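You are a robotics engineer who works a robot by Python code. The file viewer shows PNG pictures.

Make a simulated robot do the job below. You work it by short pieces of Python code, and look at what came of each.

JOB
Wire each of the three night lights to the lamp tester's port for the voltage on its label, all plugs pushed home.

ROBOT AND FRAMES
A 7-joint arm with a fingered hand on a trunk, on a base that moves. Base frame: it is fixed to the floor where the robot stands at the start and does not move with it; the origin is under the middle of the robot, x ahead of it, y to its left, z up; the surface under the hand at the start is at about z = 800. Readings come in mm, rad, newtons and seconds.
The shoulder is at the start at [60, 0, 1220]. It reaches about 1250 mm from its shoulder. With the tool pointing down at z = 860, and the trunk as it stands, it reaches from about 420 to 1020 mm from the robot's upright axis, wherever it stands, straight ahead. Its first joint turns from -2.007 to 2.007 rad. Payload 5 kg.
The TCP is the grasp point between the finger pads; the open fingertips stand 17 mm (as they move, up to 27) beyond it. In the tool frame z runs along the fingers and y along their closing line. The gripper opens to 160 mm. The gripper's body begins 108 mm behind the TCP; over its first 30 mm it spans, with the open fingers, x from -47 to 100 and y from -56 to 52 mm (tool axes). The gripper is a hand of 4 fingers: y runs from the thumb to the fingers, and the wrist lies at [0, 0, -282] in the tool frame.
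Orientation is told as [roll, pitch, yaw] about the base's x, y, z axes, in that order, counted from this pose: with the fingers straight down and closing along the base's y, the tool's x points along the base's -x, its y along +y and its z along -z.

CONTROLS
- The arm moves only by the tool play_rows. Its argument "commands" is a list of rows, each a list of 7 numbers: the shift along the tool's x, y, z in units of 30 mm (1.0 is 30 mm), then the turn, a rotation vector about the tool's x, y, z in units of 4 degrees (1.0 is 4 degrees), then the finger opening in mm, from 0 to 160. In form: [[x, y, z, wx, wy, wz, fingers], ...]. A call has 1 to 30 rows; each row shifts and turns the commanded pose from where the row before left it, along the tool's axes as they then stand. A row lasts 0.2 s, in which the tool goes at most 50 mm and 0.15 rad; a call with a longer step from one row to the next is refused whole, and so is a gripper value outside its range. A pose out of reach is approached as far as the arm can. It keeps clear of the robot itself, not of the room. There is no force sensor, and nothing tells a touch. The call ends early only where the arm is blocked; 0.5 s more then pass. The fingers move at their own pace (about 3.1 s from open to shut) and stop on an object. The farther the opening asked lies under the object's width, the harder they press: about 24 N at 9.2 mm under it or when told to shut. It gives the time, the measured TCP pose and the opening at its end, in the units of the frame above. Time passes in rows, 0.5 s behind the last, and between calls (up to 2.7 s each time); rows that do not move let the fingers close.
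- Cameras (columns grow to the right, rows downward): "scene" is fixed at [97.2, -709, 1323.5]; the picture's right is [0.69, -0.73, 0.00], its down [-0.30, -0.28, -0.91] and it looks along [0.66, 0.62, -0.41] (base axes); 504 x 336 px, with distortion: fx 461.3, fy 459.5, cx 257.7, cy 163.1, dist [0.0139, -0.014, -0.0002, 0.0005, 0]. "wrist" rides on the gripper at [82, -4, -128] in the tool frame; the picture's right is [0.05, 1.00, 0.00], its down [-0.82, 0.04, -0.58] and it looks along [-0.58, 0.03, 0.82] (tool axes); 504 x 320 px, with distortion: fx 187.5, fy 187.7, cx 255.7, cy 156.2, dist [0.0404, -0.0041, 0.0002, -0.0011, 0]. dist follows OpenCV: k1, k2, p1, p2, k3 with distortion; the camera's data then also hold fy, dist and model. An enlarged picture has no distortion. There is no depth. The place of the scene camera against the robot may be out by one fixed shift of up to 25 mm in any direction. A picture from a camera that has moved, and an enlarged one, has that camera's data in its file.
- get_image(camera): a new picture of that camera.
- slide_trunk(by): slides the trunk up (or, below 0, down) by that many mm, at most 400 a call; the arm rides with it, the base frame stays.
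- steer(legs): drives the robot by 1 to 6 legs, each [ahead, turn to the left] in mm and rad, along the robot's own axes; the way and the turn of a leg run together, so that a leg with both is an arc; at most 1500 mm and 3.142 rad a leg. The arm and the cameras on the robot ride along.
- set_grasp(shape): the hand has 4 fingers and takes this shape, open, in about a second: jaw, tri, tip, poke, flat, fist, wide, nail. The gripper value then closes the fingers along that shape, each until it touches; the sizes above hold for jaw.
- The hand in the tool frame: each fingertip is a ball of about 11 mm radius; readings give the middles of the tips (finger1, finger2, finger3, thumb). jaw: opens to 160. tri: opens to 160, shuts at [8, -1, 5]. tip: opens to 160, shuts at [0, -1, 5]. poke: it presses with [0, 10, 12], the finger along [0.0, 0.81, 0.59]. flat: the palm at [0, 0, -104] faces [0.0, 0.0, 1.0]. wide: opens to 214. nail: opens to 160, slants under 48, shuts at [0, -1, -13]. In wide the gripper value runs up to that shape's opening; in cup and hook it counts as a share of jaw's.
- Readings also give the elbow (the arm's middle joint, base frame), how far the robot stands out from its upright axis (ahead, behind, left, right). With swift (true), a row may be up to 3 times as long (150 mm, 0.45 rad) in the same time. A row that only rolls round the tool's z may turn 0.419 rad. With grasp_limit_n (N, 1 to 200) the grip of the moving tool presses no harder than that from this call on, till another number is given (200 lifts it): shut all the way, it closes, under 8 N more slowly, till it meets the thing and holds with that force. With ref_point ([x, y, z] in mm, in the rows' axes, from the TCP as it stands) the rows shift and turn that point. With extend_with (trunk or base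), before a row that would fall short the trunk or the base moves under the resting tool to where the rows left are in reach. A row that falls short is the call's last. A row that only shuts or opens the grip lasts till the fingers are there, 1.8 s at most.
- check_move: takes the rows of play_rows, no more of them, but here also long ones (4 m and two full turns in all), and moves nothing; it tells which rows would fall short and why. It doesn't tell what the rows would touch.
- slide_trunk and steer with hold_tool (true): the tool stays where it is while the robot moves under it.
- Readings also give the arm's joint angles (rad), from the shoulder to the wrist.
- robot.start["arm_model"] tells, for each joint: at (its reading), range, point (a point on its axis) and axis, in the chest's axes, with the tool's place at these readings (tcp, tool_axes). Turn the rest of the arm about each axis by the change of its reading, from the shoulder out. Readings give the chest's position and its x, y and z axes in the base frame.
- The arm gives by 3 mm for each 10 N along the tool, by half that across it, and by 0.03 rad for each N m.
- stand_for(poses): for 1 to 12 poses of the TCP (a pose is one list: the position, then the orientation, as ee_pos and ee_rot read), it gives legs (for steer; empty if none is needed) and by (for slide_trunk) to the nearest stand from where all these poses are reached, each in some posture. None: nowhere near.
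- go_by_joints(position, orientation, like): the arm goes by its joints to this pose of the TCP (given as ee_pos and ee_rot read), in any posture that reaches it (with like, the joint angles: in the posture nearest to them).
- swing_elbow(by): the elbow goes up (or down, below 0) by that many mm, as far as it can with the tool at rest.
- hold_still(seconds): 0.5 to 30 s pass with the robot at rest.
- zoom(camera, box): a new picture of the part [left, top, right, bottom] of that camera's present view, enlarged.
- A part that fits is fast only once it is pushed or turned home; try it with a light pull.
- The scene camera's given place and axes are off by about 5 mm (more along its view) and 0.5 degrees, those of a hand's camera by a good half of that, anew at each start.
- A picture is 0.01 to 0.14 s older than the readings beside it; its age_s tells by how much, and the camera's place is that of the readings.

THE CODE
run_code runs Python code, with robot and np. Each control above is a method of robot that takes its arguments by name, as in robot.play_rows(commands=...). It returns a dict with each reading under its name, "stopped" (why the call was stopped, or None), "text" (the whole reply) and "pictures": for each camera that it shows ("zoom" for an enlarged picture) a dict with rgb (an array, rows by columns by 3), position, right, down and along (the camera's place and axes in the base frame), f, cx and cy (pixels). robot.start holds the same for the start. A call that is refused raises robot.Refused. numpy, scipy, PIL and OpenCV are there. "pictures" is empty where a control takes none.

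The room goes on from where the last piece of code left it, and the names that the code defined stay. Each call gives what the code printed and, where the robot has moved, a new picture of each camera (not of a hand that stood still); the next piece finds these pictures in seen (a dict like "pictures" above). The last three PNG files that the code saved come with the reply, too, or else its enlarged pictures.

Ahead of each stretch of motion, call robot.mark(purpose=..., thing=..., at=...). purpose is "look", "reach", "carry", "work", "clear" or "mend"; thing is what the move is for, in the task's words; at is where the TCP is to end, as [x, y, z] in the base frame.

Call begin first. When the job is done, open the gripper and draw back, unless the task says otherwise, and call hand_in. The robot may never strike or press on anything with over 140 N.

Request:
begin()

```text
The code runs in /workdir/runs/start0.
time_s: 0.0
ee_pos: [622.2, -201.0, 1121.8]
ee_rot: [-0.001, -0.001, -0.001]
gripper_width: 160.1
shape: jaw
fingertips: [[29.8, 89.3, 7.5], [-0.6, 90.1, 7.6], [-29.9, 90.1, 6.8], [0.6, -92.1, 4.1]]
joint angles: [0.728, 0.401, 0.475, 1.915, -0.232, 0.88, -1.707]
elbow: [245.1, -138.7, 1666.6]
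trunk travel left (down, up): [-575.0, 415.0]
robot x, y, heading: [-2.2, 0.6, -0.0]
stands out: [681.0, 310.0, 350.0, 350.0]
chest position: [-0.1, -0.4, 1219.9]
chest axes: [[1.0, 0.0, -0.0001], [0.0, 1.0, 0.0], [0.0001, 0.0, 1.0]]
at 0 s; pictures: scene, wrist
```

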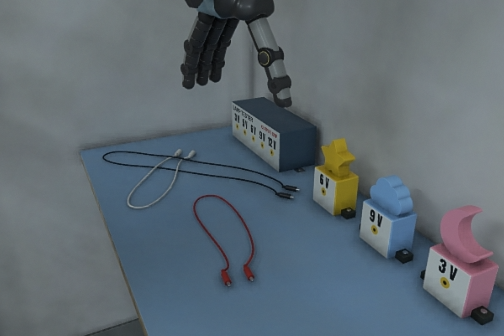

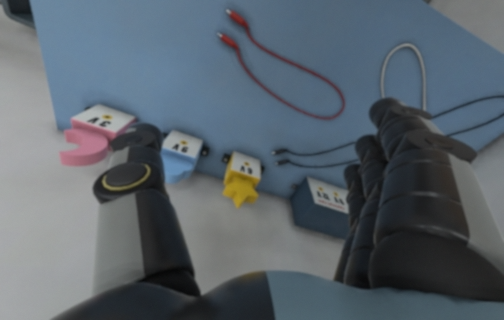

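```python
import numpy as np, cv2
from PIL import Image
print(robot.start.keys())
for k,v in robot.start.items():
    if k not in('pictures','text'): print(k, v)
for c,p in robot.start['pictures'].items():
    print(c,{k:v for k,v in p.items() if k!='rgb'})
z1=robot.zoom(camera='scene',box=[220,85,330,185])
z2=robot.zoom(camera='scene',box=[300,130,504,330])
z3=robot.zoom(camera='scene',box=[90,130,310,300])
print({k:v for k,v in z1['pictures']['zoom'].items() if k!='rgb'}, z1['pictures']['zoom']['rgb'].shape)
```

```text
dict_keys(['stopped', 'text', 'time_s', 'ee_pos', 'ee_rot', 'gripper_width', 'shape', 'fingertips', 'joint angles', 'elbow', 'trunk travel left (down, up)', 'robot x, y, heading', 'stands out', 'chest position', 'chest axes', 'pictures', 'arm_model'])
stopped None
time_s 0.0
ee_pos [622.2, -201.0, 1121.8]
ee_rot [-0.001, -0.001, -0.001]
gripper_width 160.1
shape jaw
fingertips [[29.8, 89.3, 7.5], [-0.6, 90.1, 7.6], [-29.9, 90.1, 6.8], [0.6, -92.1, 4.1]]
joint angles [0.728, 0.401, 0.475, 1.915, -0.232, 0.88, -1.707]
elbow [245.1, -138.7, 1666.6]
trunk travel left (down, up) [-575.0, 415.0]
robot x, y, heading [-2.2, 0.6, -0.0]
stands out [681.0, 310.0, 350.0, 350.0]
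chest position [-0.1, -0.4, 1219.9]
chest axes [[1.0, 0.0, -0.0001], [0.0, 1.0, 0.0], [0.0001, 0.0, 1.0]]
arm_model {'at': [0.7278, 0.40108, 0.47421, 1.91445, -0.2323, 0.87965, -1.7078], 'range': [[-1.95477, 1.95477], [-0.31416, 2.70526], [-2.56563, 2.56563], [0.03491, 2.56563], [-2.86234, 2.86234], [-2.00713, 2.00713], [-3.00197, 3.00197]], 'point': [[59.9, 0.0, -99.9], [59.9, 0.0, 0.1], [103.6, -38.8, 138.0], [244.9, -138.4, 444.7], [382.7, -167.4, 383.1], [622.0, -200.1, 183.5], [622.0, -200.1, 113.5]], 'axis': [[0.0001, 0.0, -1.0], [0.6653, 0.7466, 0.0], [0.2914, -0.2596, 0.9207], [0.278, 0.9439, 0.1782], [0.7636, -0.1046, -0.6371], [0.1364, 0.9907, 0.0008], [0.0004, 0.0007, -1.0]], 'slides': [False, False, False, False, False, False, False], 'tcp': [622.1, -199.9, -98.2], 'tool_axes': [[-1.0, -0.0001, -0.0004], [-0.0001, 1.0, 0.0007], [0.0004, 0.0007, -1.0]]}
scene {'position': array([  97.2, -709. , 1323.5]), 'right': array([ 0.6852, -0.7284,  0.    ]), 'down': array([-0.2992, -0.2815, -0.9117]), 'along': array([ 0.6641,  0.6247, -0.4108]), 'f': 461.3, 'cx': 257.7, 'cy': 163.1, 'fy': 459.5, 'dist': array([ 0.0139, -0.014 , -0.0002,  0.0005,  0.    ]), 'model': 'radial', 'age_s': 0.019}
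wrist {'position': array([ 541.9, -205. , 1249.2]), 'right': array([-5.030e-02,  9.988e-01,  4.000e-04]), 'down': array([0.8157, 0.0408, 0.577 ]), 'along': array([ 0.5763,  0.0293, -0.8167]), 'f': 187.5, 'cx': 255.7, 'cy': 156.2, 'fy': 187.7, 'dist': array([ 0.0404, -0.0041,  0.0002, -0.0011,  0.    ]), 'model': 'radial', 'age_s': 0.026}
{'position': array([  97.2, -709. , 1323.5]), 'right': array([ 0.6852, -0.7284,  0.    ]), 'down': array([-0.2992, -0.2815, -0.9117]), 'along': array([ 0.6641,  0.6247, -0.4108]), 'f': 1525.5, 'cx': 194.7, 'cy': 258.9, 'age_s': 0.019} (332, 504, 3)
at 0 s; pictures: 002_zoom.png, 003_zoom.png, 004_zoom.png
```

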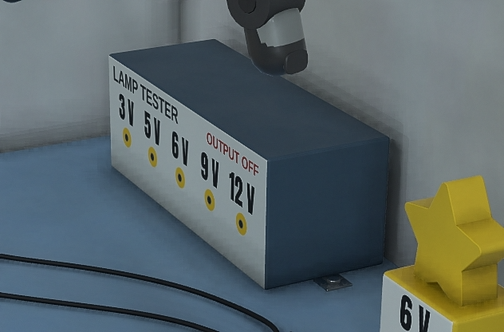

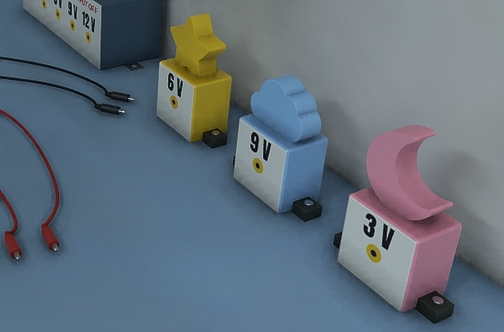

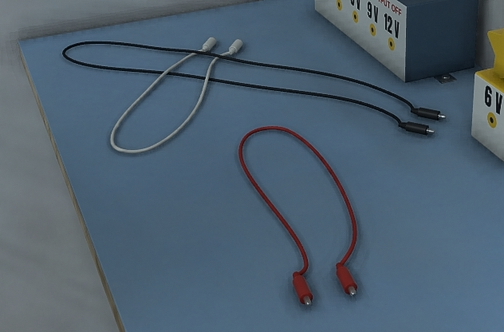

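```python
Z={}
def zm(name,cam,box,scale=2):
    r=robot.zoom(camera=cam,box=box); p=r['pictures']['zoom']; Z[name]=p
    im=Image.fromarray(p['rgb']); im=im.resize((im.width*scale,im.height*scale),Image.LANCZOS); im.save(name+'.png'); return p
zm('s_white','scene',[140,130,224,186])
zm('s_black','scene',[245,160,329,216])
zm('s_red','scene',[200,245,284,301])
```

```text
at 0 s; pictures: s_white.png, s_black.png, s_red.png
```

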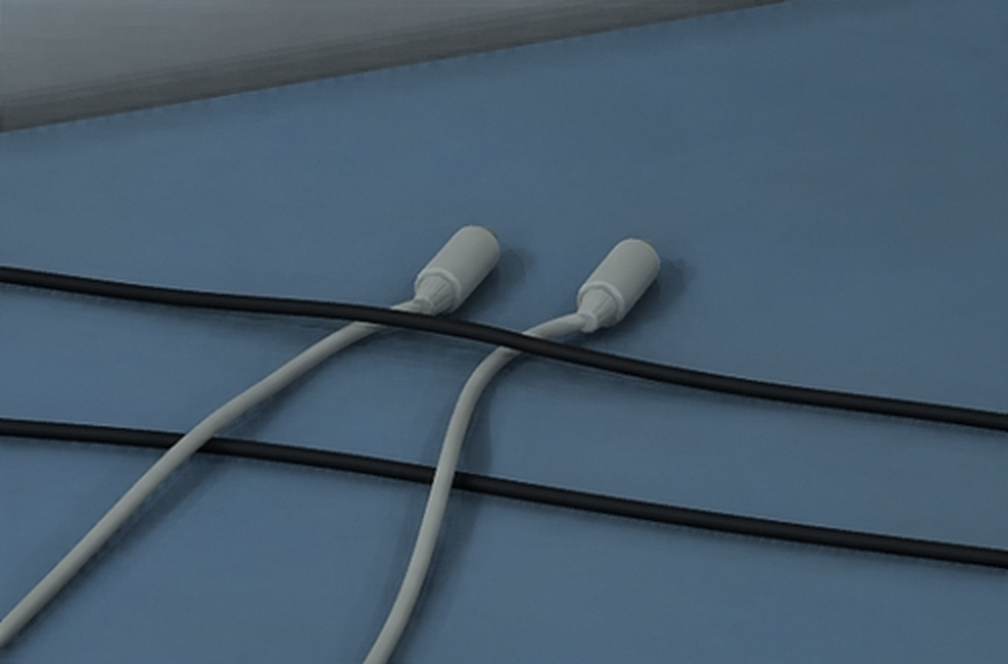

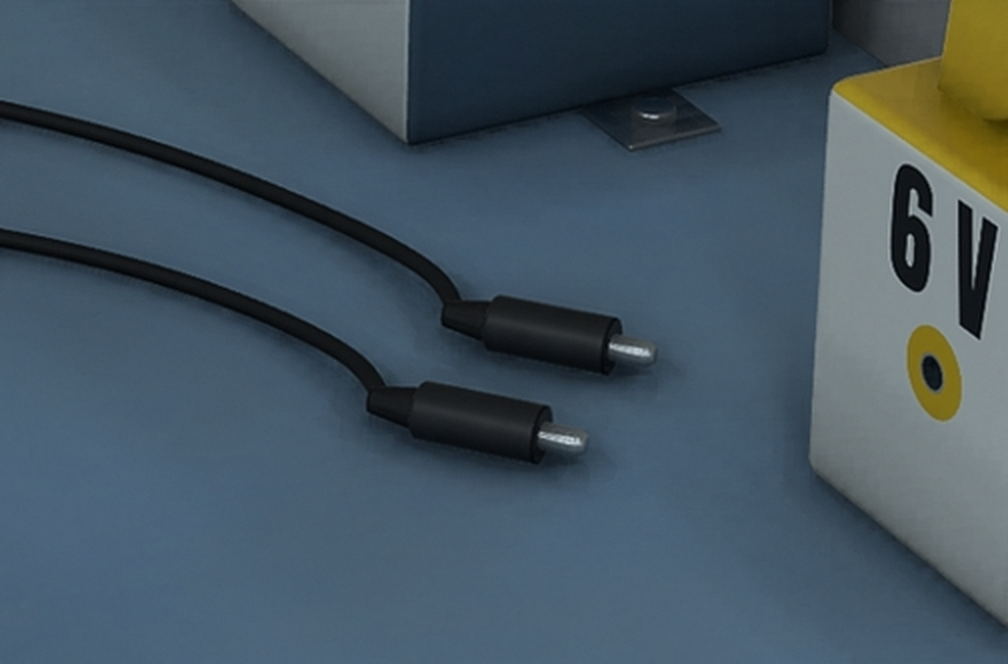

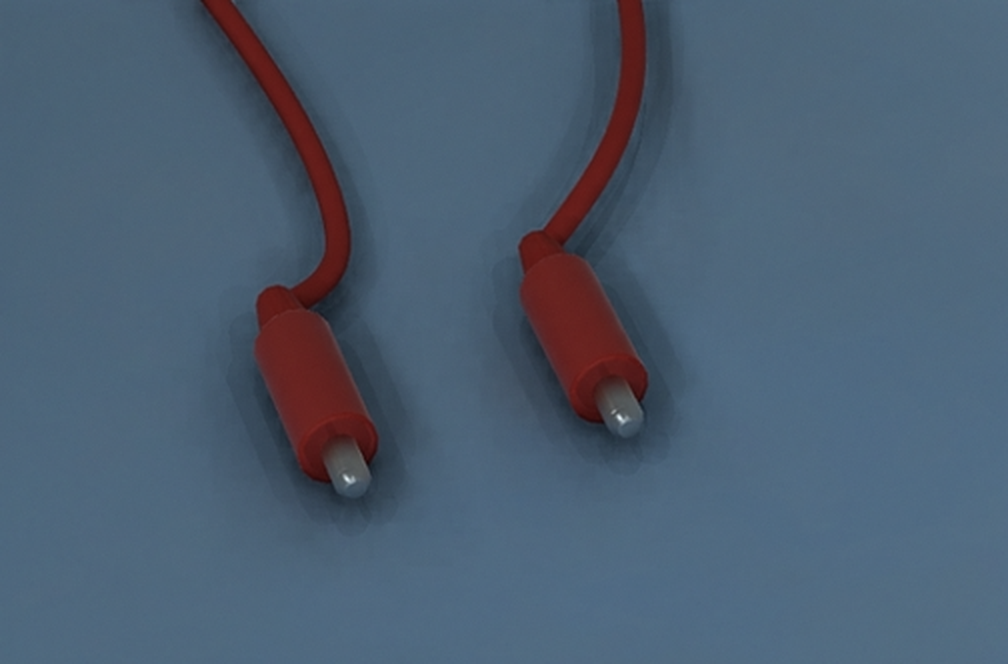

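```python
zm('w_red','wrist',[200,0,284,56])
zm('w_black','wrist',[220,130,304,186])
zm('w_tester','wrist',[280,160,364,216])
```

```text
at 0 s; pictures: w_red.png, w_black.png, w_tester.png
```

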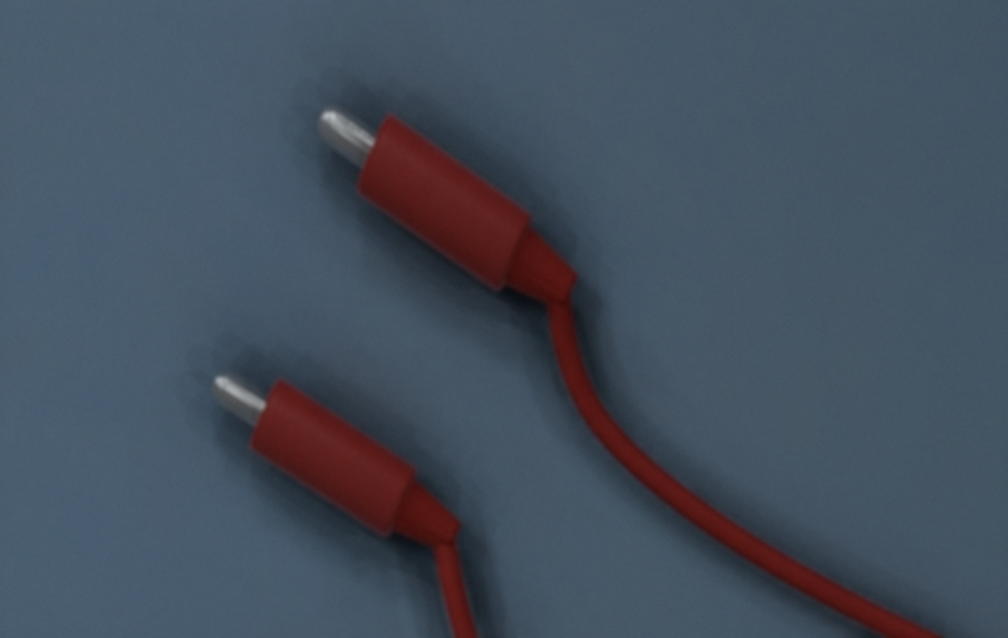

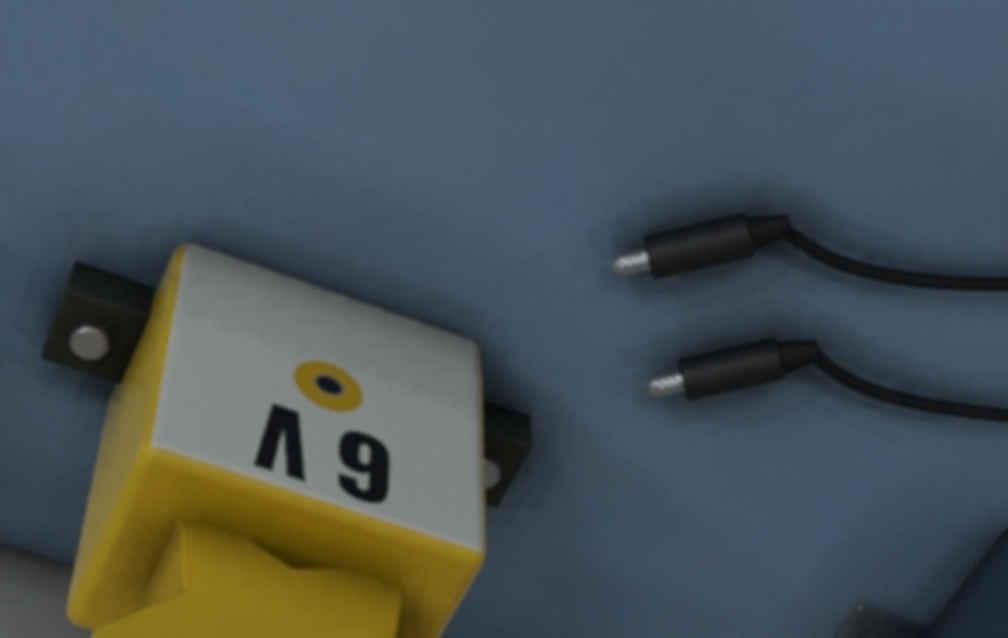

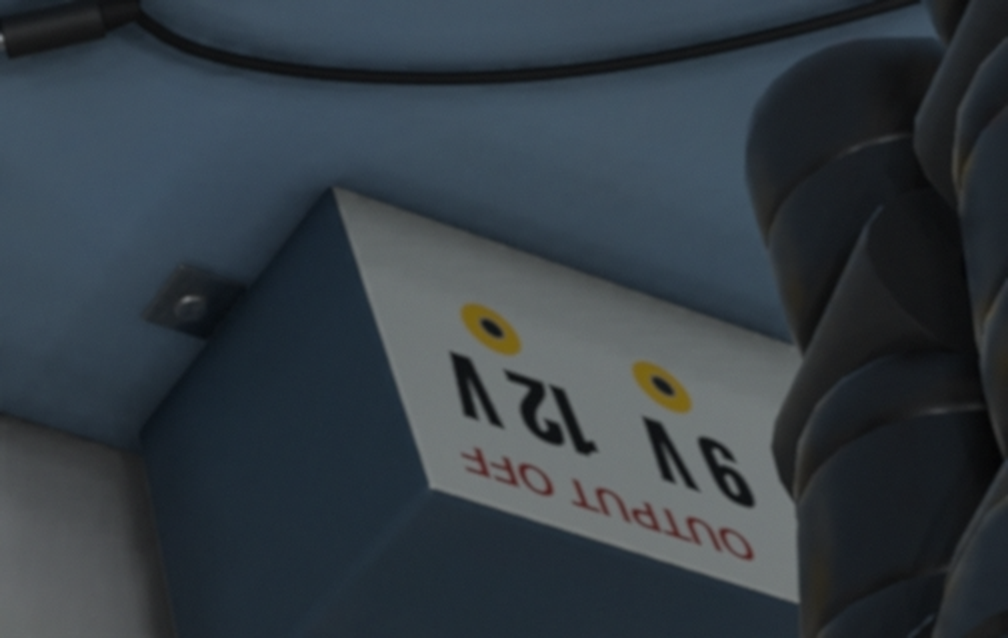

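```python
zm('w_pink','wrist',[60,95,144,151])
zm('w_blue','wrist',[145,120,229,176])
zm('w_white','wrist',[350,30,504,150])
```

```text
at 0 s; pictures: w_pink.png, w_blue.png, w_white.png
```

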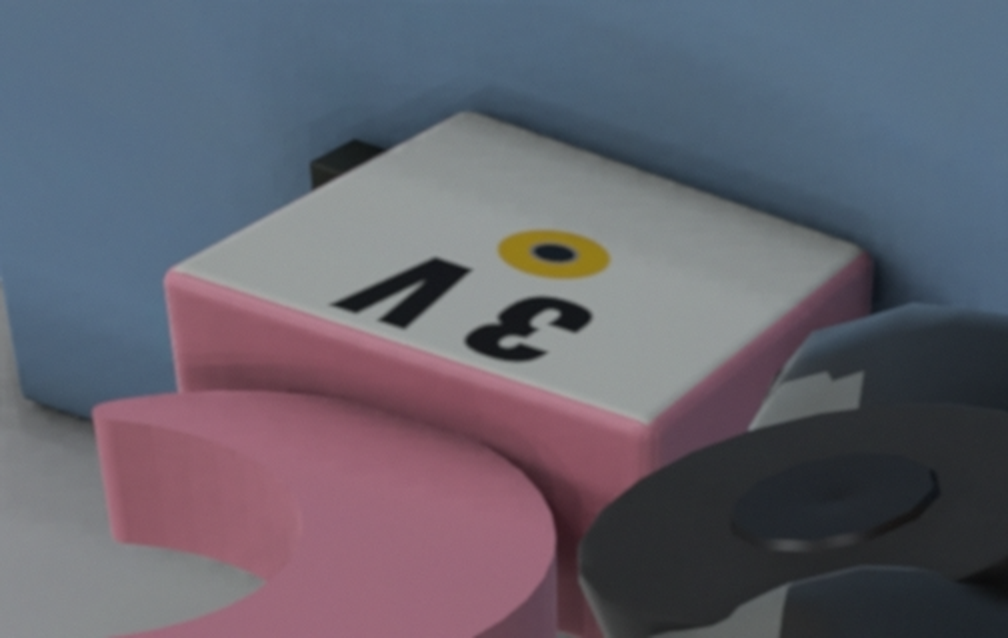

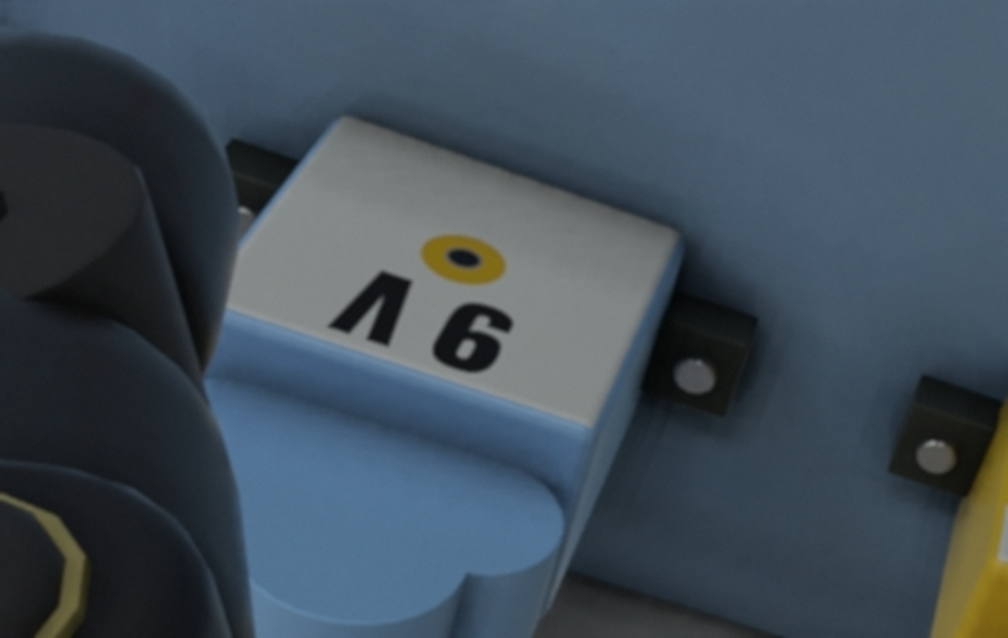

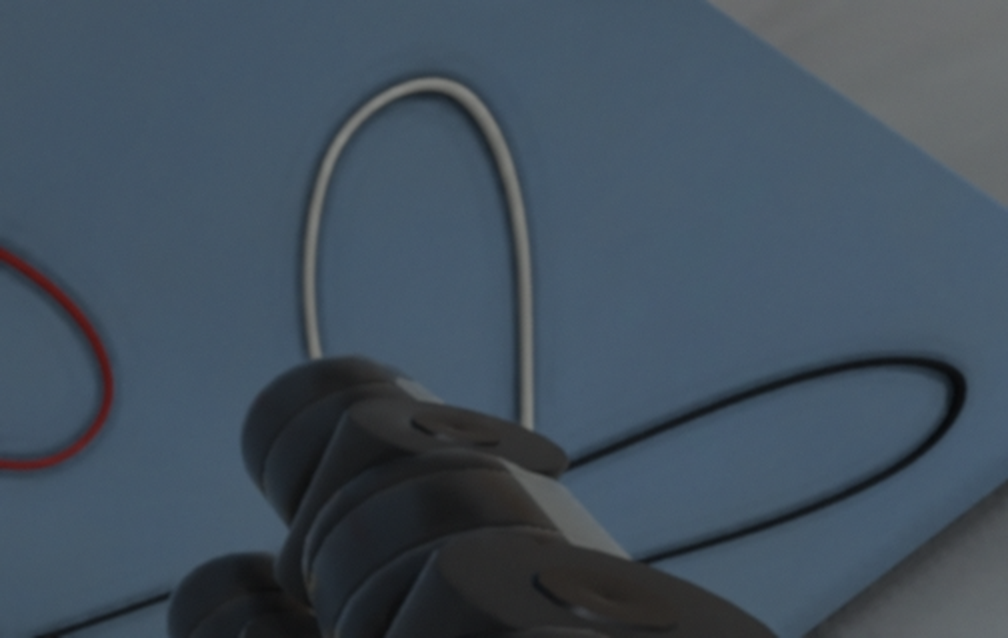

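```python
zm('s_tester','scene',[215,105,299,161])
zm('s_blue','scene',[345,200,429,256])
zm('s_pink','scene',[415,255,499,311])
```

```text
at 0 s; pictures: s_tester.png, s_blue.png, s_pink.png
```

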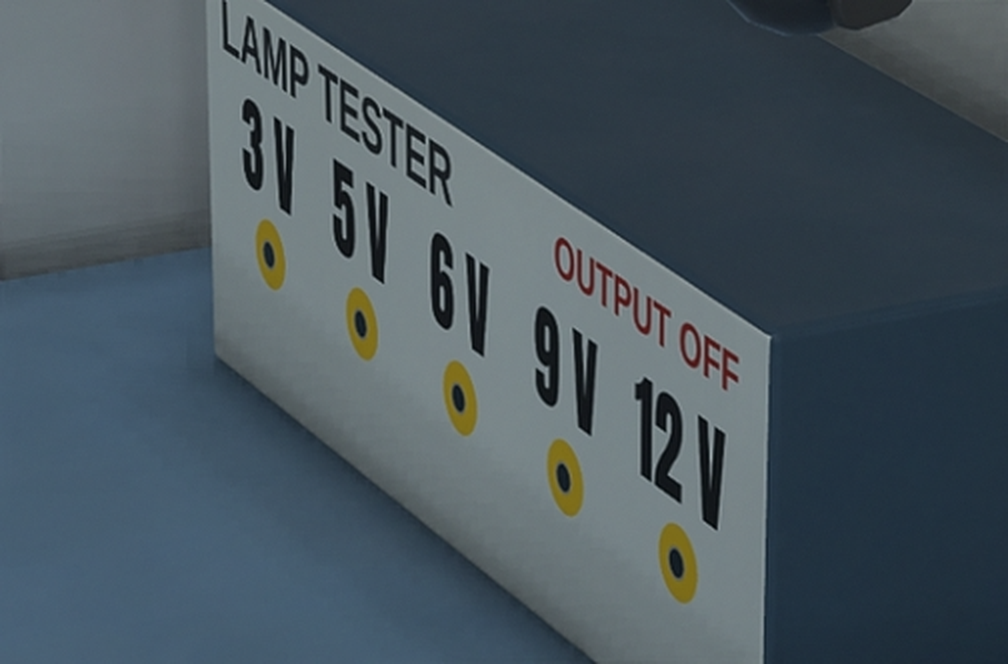

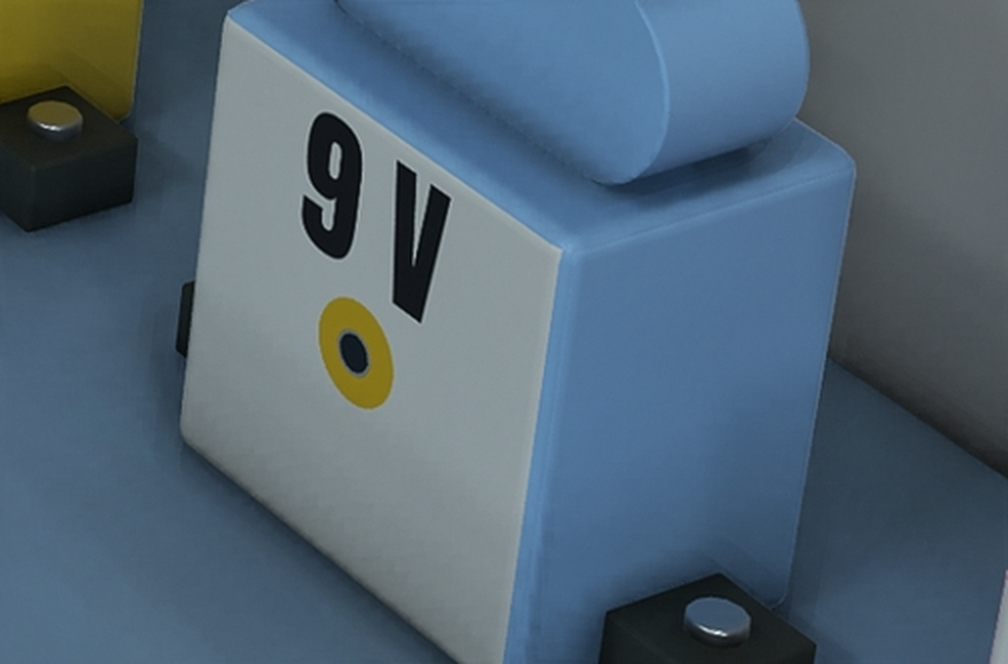

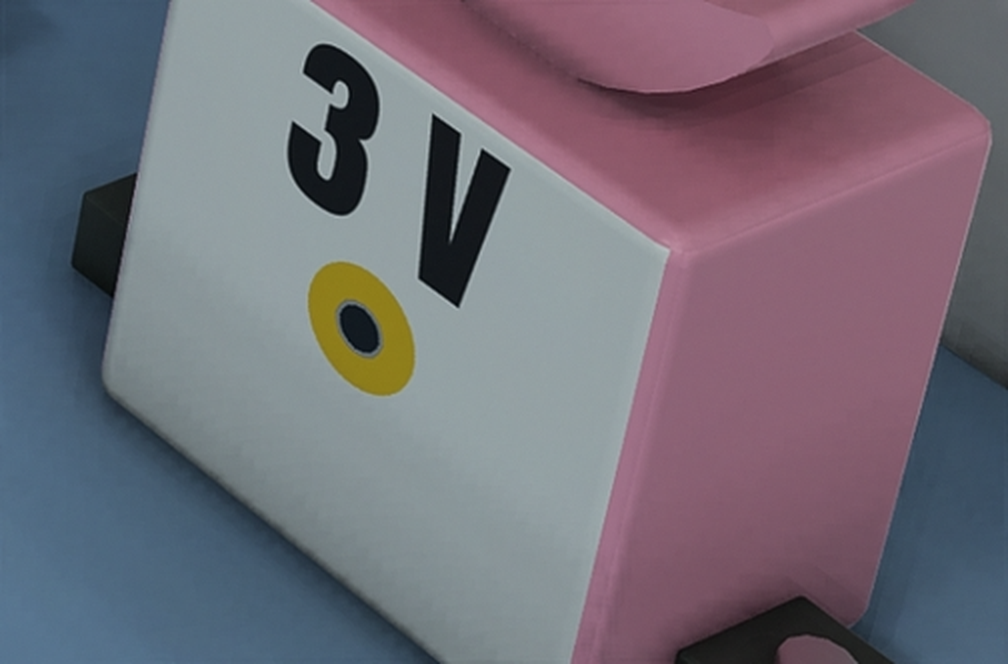

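```python
from scipy.spatial.transform import Rotation as Rot
from scipy.optimize import least_squares
np.set_printoptions(precision=2,suppress=True,linewidth=160)
def ray(p,U,V,scale=2):
    u=(U+0.5)/scale-0.5; v=(V+0.5)/scale-0.5
    if 'dist' in p and p.get('dist') is not None:
        K=np.array([[p['f'],0,p['cx']],[0,p['fy'],p['cy']],[0,0,1]])
        x,y=cv2.undistortPoints(np.array([[[u,v]]],float),K,np.array(p['dist']))[0,0]
    else:
        x=(u-p['cx'])/p['f']; y=(v-p['cy'])/p['f']
    d=x*p['right']+y*p['down']+p['along']
    return np.array(p['position'],float), d/np.linalg.norm(d)
def tri(rays):
    A=np.zeros((3,3));b=np.zeros(3)
    for o,d in rays:
        M=np.eye(3)-np.outer(d,d);A+=M;b+=M@o
    X=np.linalg.solve(A,b)
    return X,[np.linalg.norm(np.cross(X-o,d)) for o,d in rays]
def onz(r,z):
    o,d=r; return o+d*(z-o[2])/d[2]
C={'L6':(('s_black',932,373),('w_black',327,385)),
'L9':(('s_blue',354,353),('w_blue',463,258)),
'L3':(('s_pink',359,329),('w_pink',554,253)),
'T12':(('s_tester',677,564),('w_tester',491,328)),
'T9':(('s_tester',563,478),('w_tester',662,386)),
'Tcb':(('s_black',409,144),('w_tester',333,186)),
'Tct':(('s_tester',771,337),('w_tester',431,487)),
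'Tbolt':(('s_black',655,108),('w_tester',190,308)),
'Btip1':(('s_black',585,442),('w_black',616,267)),
'Btip2':(('s_black',655,353),('w_black',651,388)),
'Rtip1':(('s_red',353,485),('w_red',325,120)),
'Rtip2':(('s_red',627,424),('w_red',219,385)),
'L6bolt':(('s_blue',55,117),('w_black',88,343)),
'L9ct':(('s_blue',562,250),('w_blue',228,308)),
'L9ct2':(('s_blue',229,17),('w_blue',587,425)),
'L3ct':(('s_pink',669,250),('w_pink',172,270)),
}
for k,v in C.items():
    X,e=tri([ray(Z[n],U,V) for n,U,V in v]); print(k,X,np.round(e,2))
for n in Z: print(n,Z[n]['f'],Z[n]['cx'],Z[n]['cy'],Z[n]['along'],Z[n]['position'])
```

```text
L6 [ 835.54 -211.94  862.88] [3.72 3.72]
L9 [ 784.31 -364.89  856.45] [2.96 2.96]
L3 [ 730.64 -521.71  851.1 ] [2.51 2.51]
T12 [904.61  -3.58 872.18] [4.77 4.77]
T9 [919.26  42.51 874.9 ] [5.21 5.21]
Tcb [898.03 -34.4  829.57] [4.57 4.57]
Tct [889.82 -39.69 937.08] [3.75 3.75]
Tbolt [939.96 -66.01 833.75] [3.54 3.54]
Btip1 [ 822.34 -144.34  828.73] [4.73 4.73]
Btip2 [ 857.27 -132.74  830.29] [4.16 4.16]
Rtip1 [ 523.79 -252.76  816.21] [7.98 7.98]
Rtip2 [ 559.64 -271.54  817.01] [7.42 7.42]
L6bolt [ 847.62 -270.32  835.27] [3.13 3.13]
L9ct [ 777.12 -399.12  892.18] [1.7 1.7]
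L9ct2 [ 796.54 -329.66  898.54] [2.51 2.51]
L3ct [ 718.86 -559.16  890.62] [1.96 1.96]
s_white 2720.8 698.0 196.0 [ 0.66  0.62 -0.41] [  97.2 -709.  1323.5]
s_black 2720.8 79.1 18.2 [ 0.66  0.62 -0.41] [  97.2 -709.  1323.5]
s_red 2724.9 344.6 -485.6 [ 0.66  0.62 -0.41] [  97.2 -709.  1323.5]
w_red 1116.4 331.7 906.5 [ 0.58  0.03 -0.82] [ 541.9 -205.  1249.2]
w_black 1070.1 215.9 149.3 [ 0.58  0.03 -0.82] [ 541.9 -205.  1249.2]
w_tester 1073.2 -123.9 -21.6 [ 0.58  0.03 -0.82] [ 541.9 -205.  1249.2]
w_pink 1087.3 1115.3 348.1 [ 0.58  0.03 -0.82] [ 541.9 -205.  1249.2]
w_blue 1071.6 639.5 206.2 [ 0.58  0.03 -0.82] [ 541.9 -205.  1249.2]
w_white 510.3 -182.7 335.0 [ 0.58  0.03 -0.82] [ 541.9 -205.  1249.2]
s_tester 2720.8 256.1 344.0 [ 0.66  0.62 -0.41] [  97.2 -709.  1323.5]
s_blue 2724.9 -510.6 -218.8 [ 0.66  0.62 -0.41] [  97.2 -709.  1323.5]
s_pink 2728.9 -923.1 -544.4 [ 0.66  0.62 -0.41] [  97.2 -709.  1323.5]
at 0 s; pictures: none, as the robot has not moved
```

```python
zm('s_hand','scene',[150,0,330,120])
zm('s_thumb','scene',[235,55,319,111])
zm('s_fing','scene',[160,40,244,96])
```

```text
at 0 s; pictures: s_hand.png, s_thumb.png, s_fing.png
```

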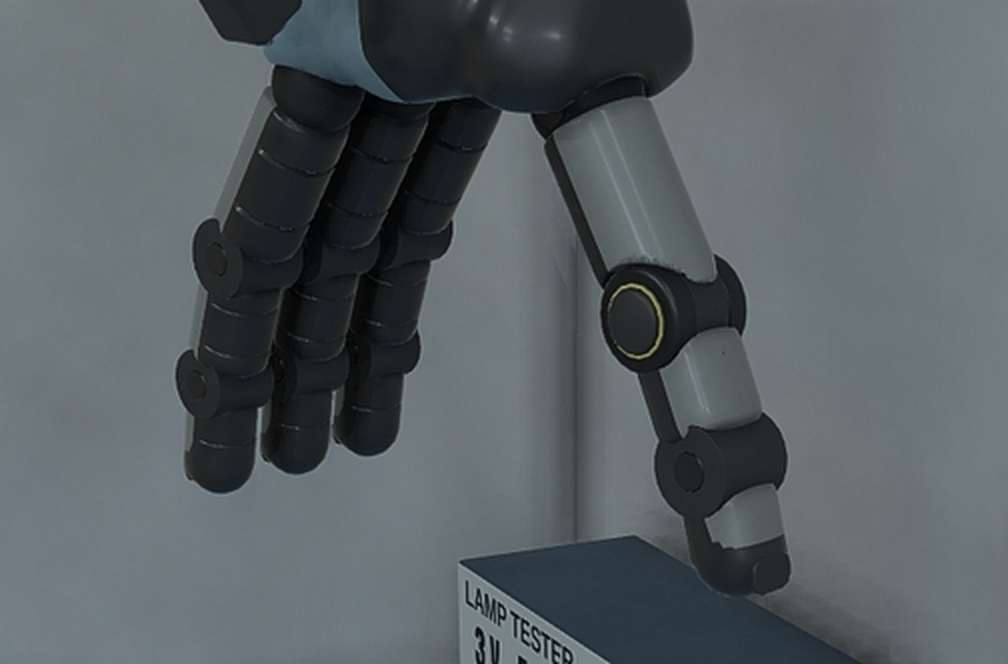

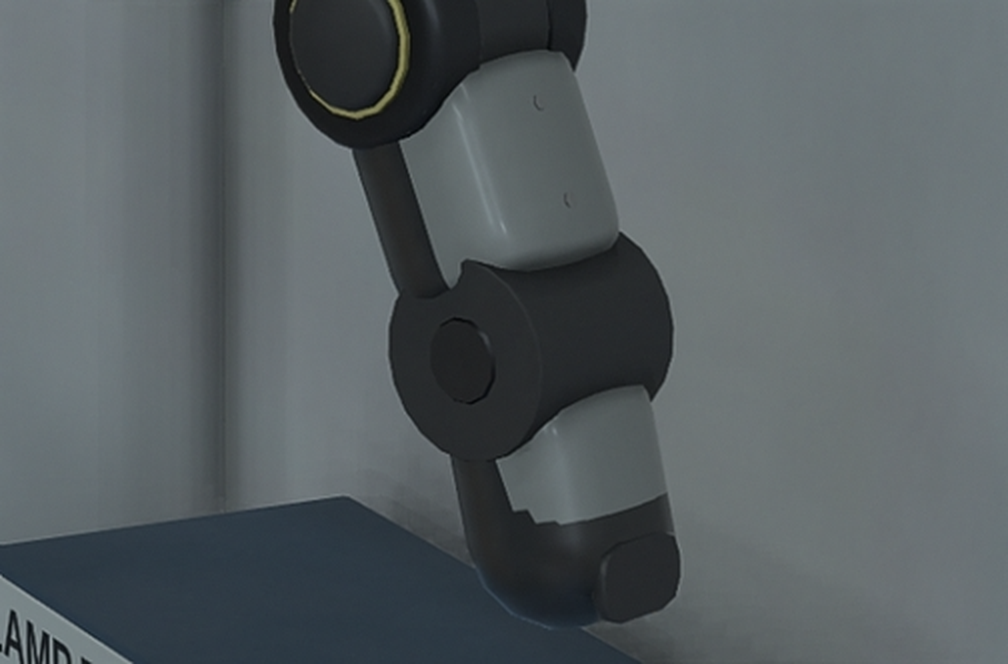

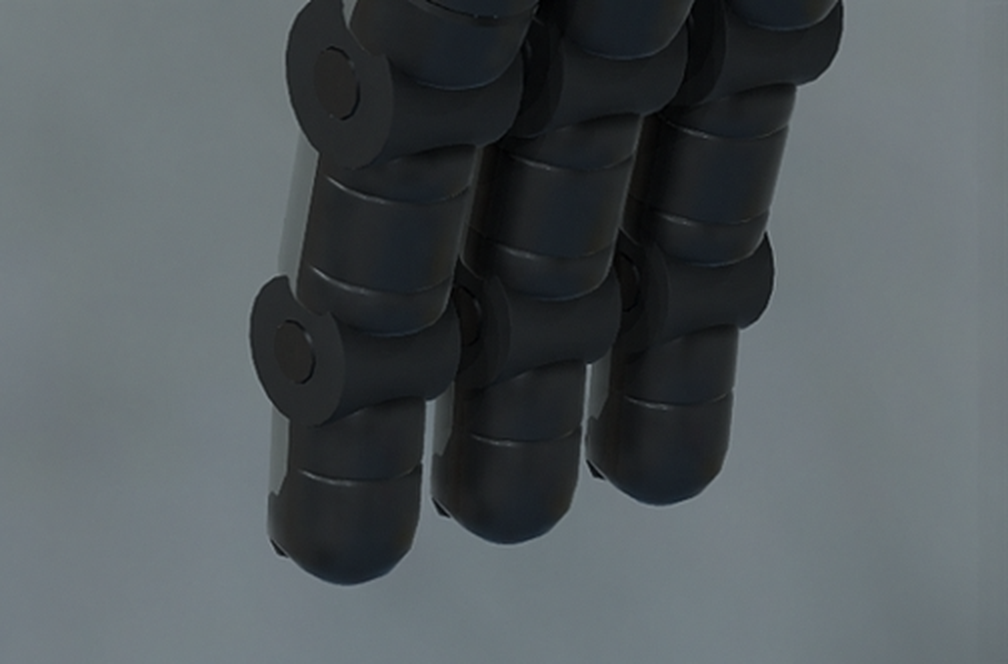

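```python
def Rtool(rpy):
    return Rot.from_euler('xyz',rpy).as_matrix()@np.diag([-1.,1,-1])
st=robot.start
R0=Rtool(st['ee_rot']);P0=np.array(st['ee_pos'])
tips=[P0+R0@np.array(t) for t in st['fingertips']]
def corr(p,dt,dr,cam):
    q=dict(p)
    B=np.array([p['right'],p['down'],p['along']]).T
    U_,_,Vt=np.linalg.svd(B);B=U_@Vt
    B2=B@Rot.from_rotvec(dr).as_matrix()
    q['right'],q['down'],q['along']=B2.T
    q['position']=np.array(p['position'])+(B@dt)
    return q
def proj(p,X,scale=2):
    d=np.array(X)-p['position']; x=d@p['right']/(d@p['along']); y=d@p['down']/(d@p['along'])
    if p.get('dist') is not None:
        k1,k2,p1,p2,k3=p['dist'];r2=x*x+y*y;g=1+k1*r2+k2*r2*r2
        x,y=x*g+2*p1*x*y+p2*(r2+2*x*x),y*g+p1*(r2+2*y*y)+2*p2*x*y
    u=p['f']*x+p['cx'];v=p.get('fy',p['f'])*y+p['cy']
    return np.array([(u+.5)*scale-.5,(v+.5)*scale-.5])
for t,(n,U,V) in zip(tips,[('s_fing',347,512),('s_fing',507,474),('s_fing',660,436),('s_thumb',565,535)]):
    print(proj(Z[n],t),U,V)
names=[k for k in C]
X0=np.array([tri([ray(Z[n],U,V) for n,U,V in C[k]])[0] for k in names])
def res(x):
    cs=x[:6];cw=x[6:12];X=x[12:].reshape(-1,3);r=[]
    def cam(n): 
        c=cs if n[0]=='s' else cw
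        return corr(Z[n],c[:3],c[3:],n[0])
    cams={n:cam(n) for n in Z}
    D=dict(zip(names,X))
    for k in names:
        for n,U,V in C[k]:
            s=1.5 if k in('L6','L9','L3','T12','T9') else 4
            r+=list((proj(cams[n],D[k])-[U,V])/s)
    for t,(n,U,V) in zip(tips,[('s_fing',347,512),('s_fing',507,474),('s_fing',660,436),('s_thumb',565,535)]):
        r+=list((proj(cams[n],t)-[U,V])/8)
    r+=list(cs[:3]/15)+list(cs[3:]/0.009)+list(cw[:3]/3)+list(cw[3:]/0.005)
    r+=[(D['L6'][2]-D['L9'][2])/.3,(D['L3'][2]-D['L9'][2])/.3,(D['T12'][2]-D['T9'][2])/.3]
    r+=[(D[k][2]-D['Rtip1'][2])/.6 for k in('Rtip2','Btip1','Btip2')]
    r+=list((D['Tcb'][:2]-D['Tct'][:2])/.5)
    return np.array(r)
sol=least_squares(res,np.r_[np.zeros(12),X0.ravel()],x_scale='jac')
CS,CW=sol.x[:6],sol.x[6:12]
print(sol.cost,CS[:3],np.degrees(CS[3:]),CW[:3],np.degrees(CW[3:]))
D=dict(zip(names,sol.x[12:].reshape(-1,3)))
for k in D: print(k,D[k])
print(np.round(sol.fun,1))
```

```text
[500.01 591.19] 347 512
[653.54 551.09] 507 474
[797.56 509.4 ] 660 436
[719.51 601.73] 565 535
4.263450981968623 [18.59  3.42  9.45] [-0.4   0.13 -0.05] [-1.8   1.76  0.92] [-0.13 -0.11 -0.05]
L6 [ 858.77 -216.88  842.66]
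L9 [ 799.63 -375.79  842.66]
L3 [ 740.57 -534.54  842.69]
T12 [944.13   8.9  841.22]
T9 [963.4   60.75 841.23]
Tcb [932.02 -27.21 800.69]
Tct [931.98 -27.17 907.51]
Tbolt [976.63 -60.16 804.73]
Btip1 [ 846.19 -146.31  806.35]
Btip2 [ 884.13 -133.37  806.36]
Rtip1 [ 532.77 -261.76  806.35]
Rtip2 [ 569.1  -280.82  806.34]
L6bolt [ 868.63 -277.94  816.86]
L9ct [ 791.59 -410.95  879.97]
L9ct2 [ 813.96 -339.69  883.72]
L3ct [ 727.65 -572.15  883.65]
[ 0.4 -0.3  0.3 -0.5  0.  -0.1  0.  -0.1  0.   0.   0.1 -0.  -0.1  0.  -0.1  0.1  0.1  0.   0.1 -0.1 -0.4  0.1 -0.2  0.2  0.1  0.1 -0.   0.1 -0.1  0.1 -0.1
  0.2 -0.1  0.1 -0.1  0.2 -0.2  0.1 -0.2  0.3 -0.1  0.  -0.1  0.1 -0.  -0.  -0.   0.   0.  -0.   0.  -0.1 -0.6  0.5 -0.5  0.9 -0.   0.  -0.   0.1  0.  -0.
  0.  -0.   0.3  0.6  0.2  0.4 -0.3  0.   0.2 -1.   1.2  0.2  0.6 -0.8  0.2 -0.1 -0.6  0.6  0.3 -0.5 -0.4 -0.2 -0.   0.1 -0.  -0.  -0.   0.   0.1 -0.1]
at 0 s; pictures: none, as the robot has not moved
```

```python
def cs(p): return corr(p,CS[:3],CS[3:],'s')
def cw(p): return corr(p,CW[:3],CW[3:],'w')
def projv(p,X):
    d=X-p['position']; w=d@p['along']; x=d@p['right']/w; y=d@p['down']/w
    if p.get('dist') is not None:
        k1,k2,p1,p2,k3=p['dist'];r2=x*x+y*y;g=1+k1*r2+k2*r2*r2
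        x,y=x*g+2*p1*x*y+p2*(r2+2*x*x),y*g+p1*(r2+2*y*y)+2*p2*x*y
    return p['f']*x+p['cx'],p.get('fy',p['f'])*y+p['cy'],w
def topview(pics,xr=(400,1150),yr=(-650,550),z=803,s=1.0,name='top.png',grid=100):
    xs=np.arange(xr[1],xr[0],-1/s);ys=np.arange(yr[1],yr[0],-1/s)
    Yg,Xg=np.meshgrid(ys,xs);G=np.stack([Xg,Yg,np.full_like(Xg,z)],-1)
    out=np.zeros(Xg.shape+(3,),np.uint8)
    for p in pics:
        u,v,w=projv(p,G);h,wd=p['rgb'].shape[:2]
        m=(u>=0)&(u<=wd-1)&(v>=0)&(v<=h-1)&(w>0)
        im=cv2.remap(p['rgb'],u.astype(np.float32),v.astype(np.float32),cv2.INTER_CUBIC)
        out[m]=im[m]
    out=np.clip(out*1.5,0,255).astype(np.uint8)
    for x in range(int(np.ceil(xr[0]/grid)*grid),xr[1],grid):
        r=int(round((xr[1]-x)*s));cv2.line(out,(0,r),(out.shape[1],r),(255,255,0),1);cv2.putText(out,str(x),(2,r-2),0,.4,(255,255,0))
    for y in range(int(np.ceil(yr[0]/grid)*grid),yr[1],grid):
        c=int(round((yr[1]-y)*s));cv2.line(out,(c,0),(c,out.shape[0]),(255,255,0),1);cv2.putText(out,str(y),(c+2,12),0,.4,(255,255,0))
    Image.fromarray(out).save(name);return out
def zq(cam,box): return robot.zoom(camera=cam,box=box)['pictures']['zoom']
def scene_tiles():
    t=[cs(robot.get_image(camera='scene')['pictures']['scene'])]
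    for l in (70,200,330):
        for tp in (90,170,236):
            t.append(cs(zq('scene',[l,tp,l+150,tp+100])))
    return t
tl=scene_tiles()
_=topview(tl)
```

```text
at 0 s; pictures: top.png
```

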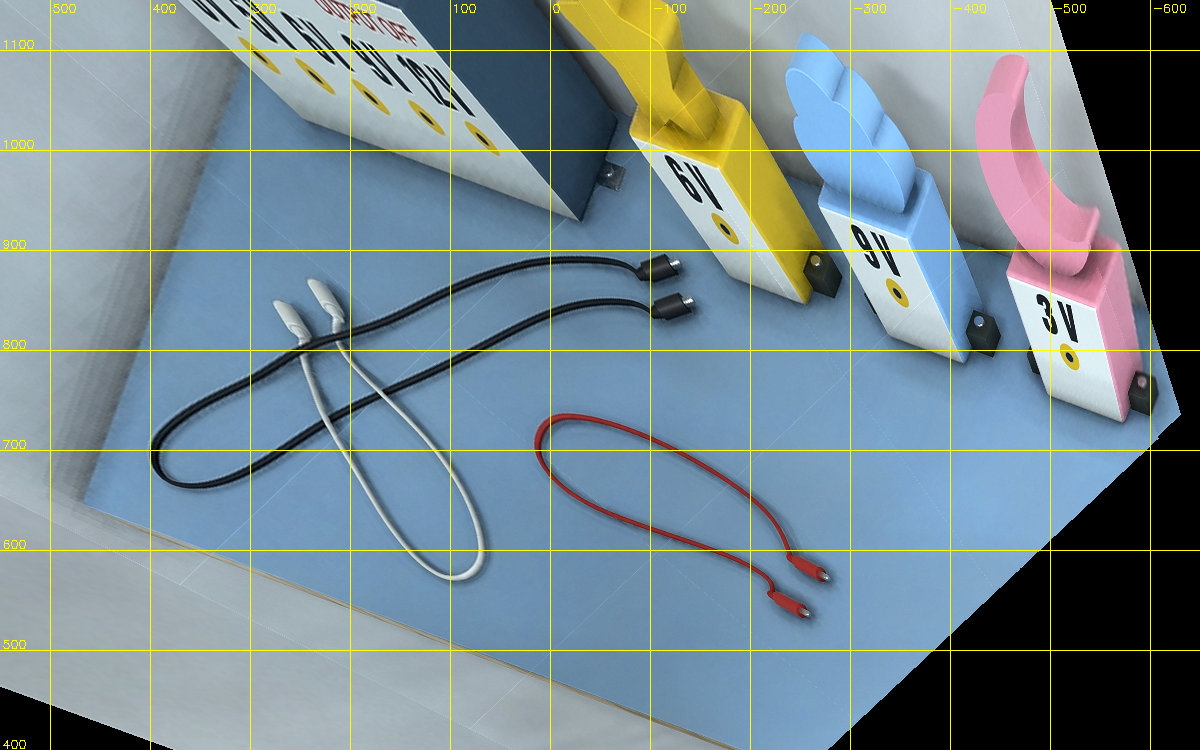

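```python
nv=np.array([np.cos(np.radians(-20.4)),np.sin(np.radians(-20.4)),0]);tv=np.array([-nv[1],nv[0],0]);zv=np.array([0,0,1.])
def ntz(X): return np.array([X@nv,X@tv,X[2]])
def sp(n,U,V,z): return onz(ray(cs(Z[n]) if n[0]=='s' else cw(Z[n]),U,V),z)
for k in D: print(k,ntz(D[k]))
# red plug geometry from the wrist picture
a=[sp('w_red',*q,806.4) for q in [(321,117),(392,114),(357,188),(531,217),(498,290),(577,277),(563,302)]]
print(np.array(a))
print('dia',np.linalg.norm(a[1]-a[2]),np.linalg.norm(a[3]-a[4]),'body',np.linalg.norm((a[1]+a[2]-a[3]-a[4])/2),'pin',np.linalg.norm((a[1]+a[2])/2-a[0]),'boot',np.linalg.norm((a[5]+a[6]-a[3]-a[4])/2))
a=[sp('w_black',*q,806.4) for q in [(613,268),(645,237),(654,278),(746,214),(754,256),(789,226)]]
print(np.array(a))
print('dia',np.linalg.norm(a[1]-a[2]),np.linalg.norm(a[3]-a[4]),'body',np.linalg.norm((a[1]+a[2]-a[3]-a[4])/2),'pin',np.linalg.norm((a[1]+a[2])/2-a[0]))
# wall corner line
o,d=ray(cs(Z['s_hand']),577,500)
for n_ in (990,1000,1010,1020,1040): print('corner',ntz(o+d*(n_-o@nv)/(d@nv)))
print('table left edge',ntz(sp('s_white',10,130,800.5)),ntz(sp('s_white',780,3,800.5)),ntz(sp('w_white',1000,484,800.5)))
print('table back edge',ntz(sp('s_blue',835,360,800.5)),ntz(sp('s_blue',1000,472,800.5)),ntz(sp('w_tester',10,415,800.5)))
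print('tester back',ntz(sp('s_black',826,52,800.5)),'left',ntz(sp('s_tester',216,355,800.5)))
zm('s_corner','scene',[60,60,270,200]);zm('s_lamps','scene',[300,130,504,266])
```

```text
L6 [880.5   96.07 842.66]
L9 [880.46 -73.49 842.66]
L3 [ 880.45 -242.87  842.69]
T12 [881.81 337.44 841.22]
T9 [881.8  392.75 841.23]
Tcb [883.05 299.37 800.69]
Tct [882.99 299.39 907.51]
Tbolt [936.35 284.04 804.73]
Btip1 [844.11 157.83 806.35]
Btip2 [875.17 183.18 806.36]
Rtip1 [590.59 -59.64 806.35]
Rtip2 [631.29 -64.84 806.34]
L6bolt [911.03  42.27 816.86]
L9ct [ 885.19 -109.25  879.97]
L9ct2 [881.31 -34.66 883.72]
L3ct [ 881.45 -282.62  883.65]
[[ 532.38 -262.34  806.4 ]
 [ 531.44 -251.11  806.4 ]
 [ 541.2  -256.92  806.4 ]
 [ 543.59 -228.97  806.4 ]
 [ 553.6  -234.23  806.4 ]
 [ 551.2  -221.34  806.4 ]
 [ 554.7  -223.54  806.4 ]]
dia 11.351631042835496 11.30563682190449 body 25.560085056035987 pin 9.205434301394828 boot 10.1412439857209
[[ 846.29 -146.92  806.4 ]
 [ 836.56 -139.9   806.4 ]
 [ 848.81 -136.3   806.4 ]
 [ 828.49 -115.74  806.4 ]
 [ 840.86 -112.05  806.4 ]
 [ 831.48 -104.62  806.4 ]]
dia 12.76884858702226 12.901309040068705 body 25.496400848141963 pin 9.530685144596575
corner [990.   669.09 910.6 ]
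corner [1000.    689.69  904.17]
corner [1010.    710.28  897.75]
corner [1020.    730.88  891.33]
corner [1040.    772.07  878.48]
table left edge [615.13 672.41 800.5 ] [822.7  672.39 800.5 ] [517.5 675.  800.5]
table back edge [999.86 -62.27 800.5 ] [1000.  -100.2  800.5] [1000.12  259.41  800.5 ]
tester back [991.34 299.94 800.5 ] left [883.22 596.15 800.5 ]
at 0 s; pictures: s_corner.png, s_lamps.png
```

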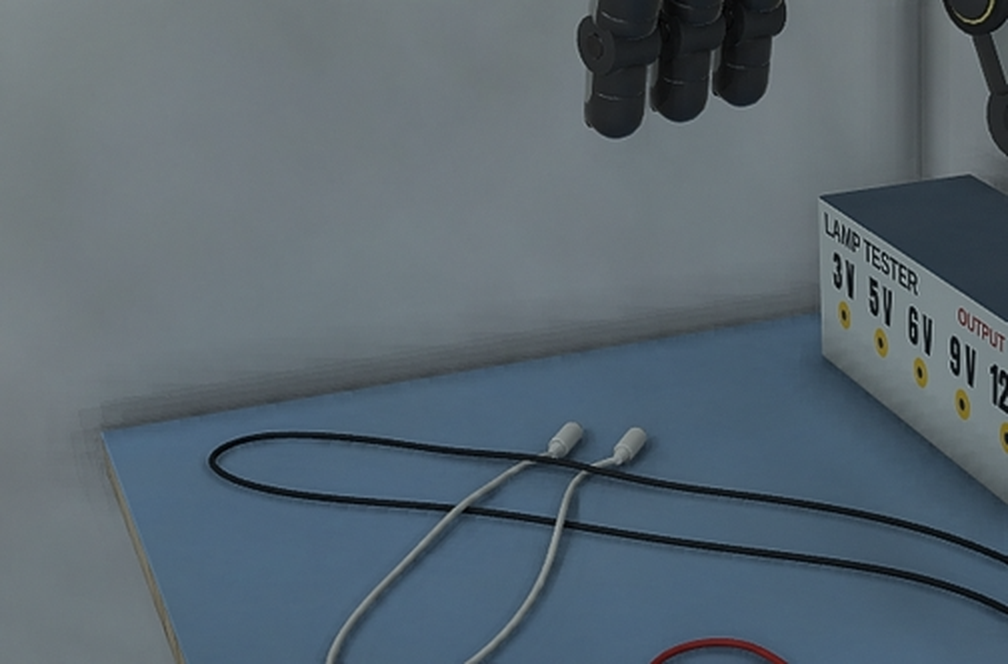

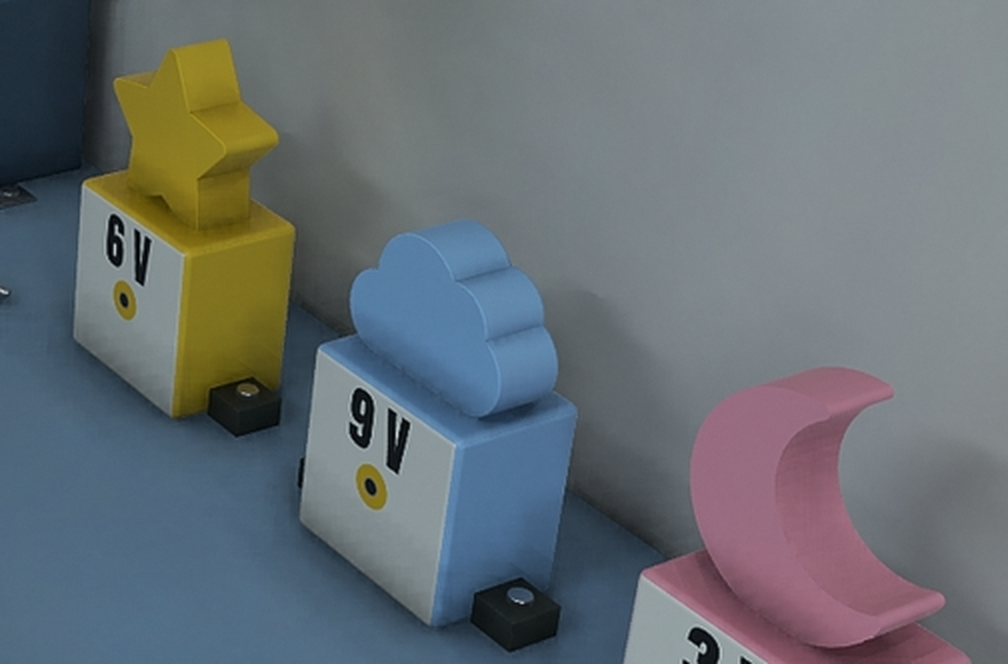

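```python
wa=[sp('s_white',*q,806.4) for q in [(438,292),(476,248),(600,303),(636,262)]]
print(np.array(wa))
for i in (0,2):
    d=wa[i+1]-wa[i];print(np.linalg.norm(d),np.degrees(np.arctan2(d[1],d[0])),ntz((wa[i]+wa[i+1])/2))
robot.mark(purpose='reach',thing='first plug of the white lead',at=[float(v) for v in (wa[2]+wa[3])/2])
r=robot.set_grasp(shape='tip'); print(r['text'])
zm('s_hand2','scene',[130,0,330,130])
```

```text
[[813.77 243.65 806.4 ]
 [836.23 258.04 806.4 ]
 [835.71 211.12 806.4 ]
 [856.99 223.79 806.4 ]]
26.66857759827062 32.65669147132112 [685.82 522.69 806.4 ]
24.762080202639627 30.7642025754193 [717.47 498.83 806.4 ]
time_s: 0.9
ee_pos: [622.2, -201.0, 1121.8]
ee_rot: [0.001, -0.001, -0.001]
gripper_width: 160.1
shape: tip
fingertips: [[30.1, 121.7, -12.3], [-0.6, 90.1, 7.6], [-30.5, 121.4, -11.8], [0.2, -92.4, 4.3]]
joint angles: [0.728, 0.401, 0.475, 1.915, -0.232, 0.88, -1.709]
elbow: [245.1, -138.7, 1666.6]
trunk travel left (down, up): [-575.0, 415.0]
robot x, y, heading: [-2.2, 0.6, -0.0]
stands out: [681.0, 310.0, 350.0, 350.0]
chest position: [-0.1, -0.4, 1219.9]
chest axes: [[1.0, 0.0, -0.0001], [0.0, 1.0, 0.0], [0.0001, 0.0, 1.0]]
at 1 s; pictures: scene, wrist, s_hand2.png
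```

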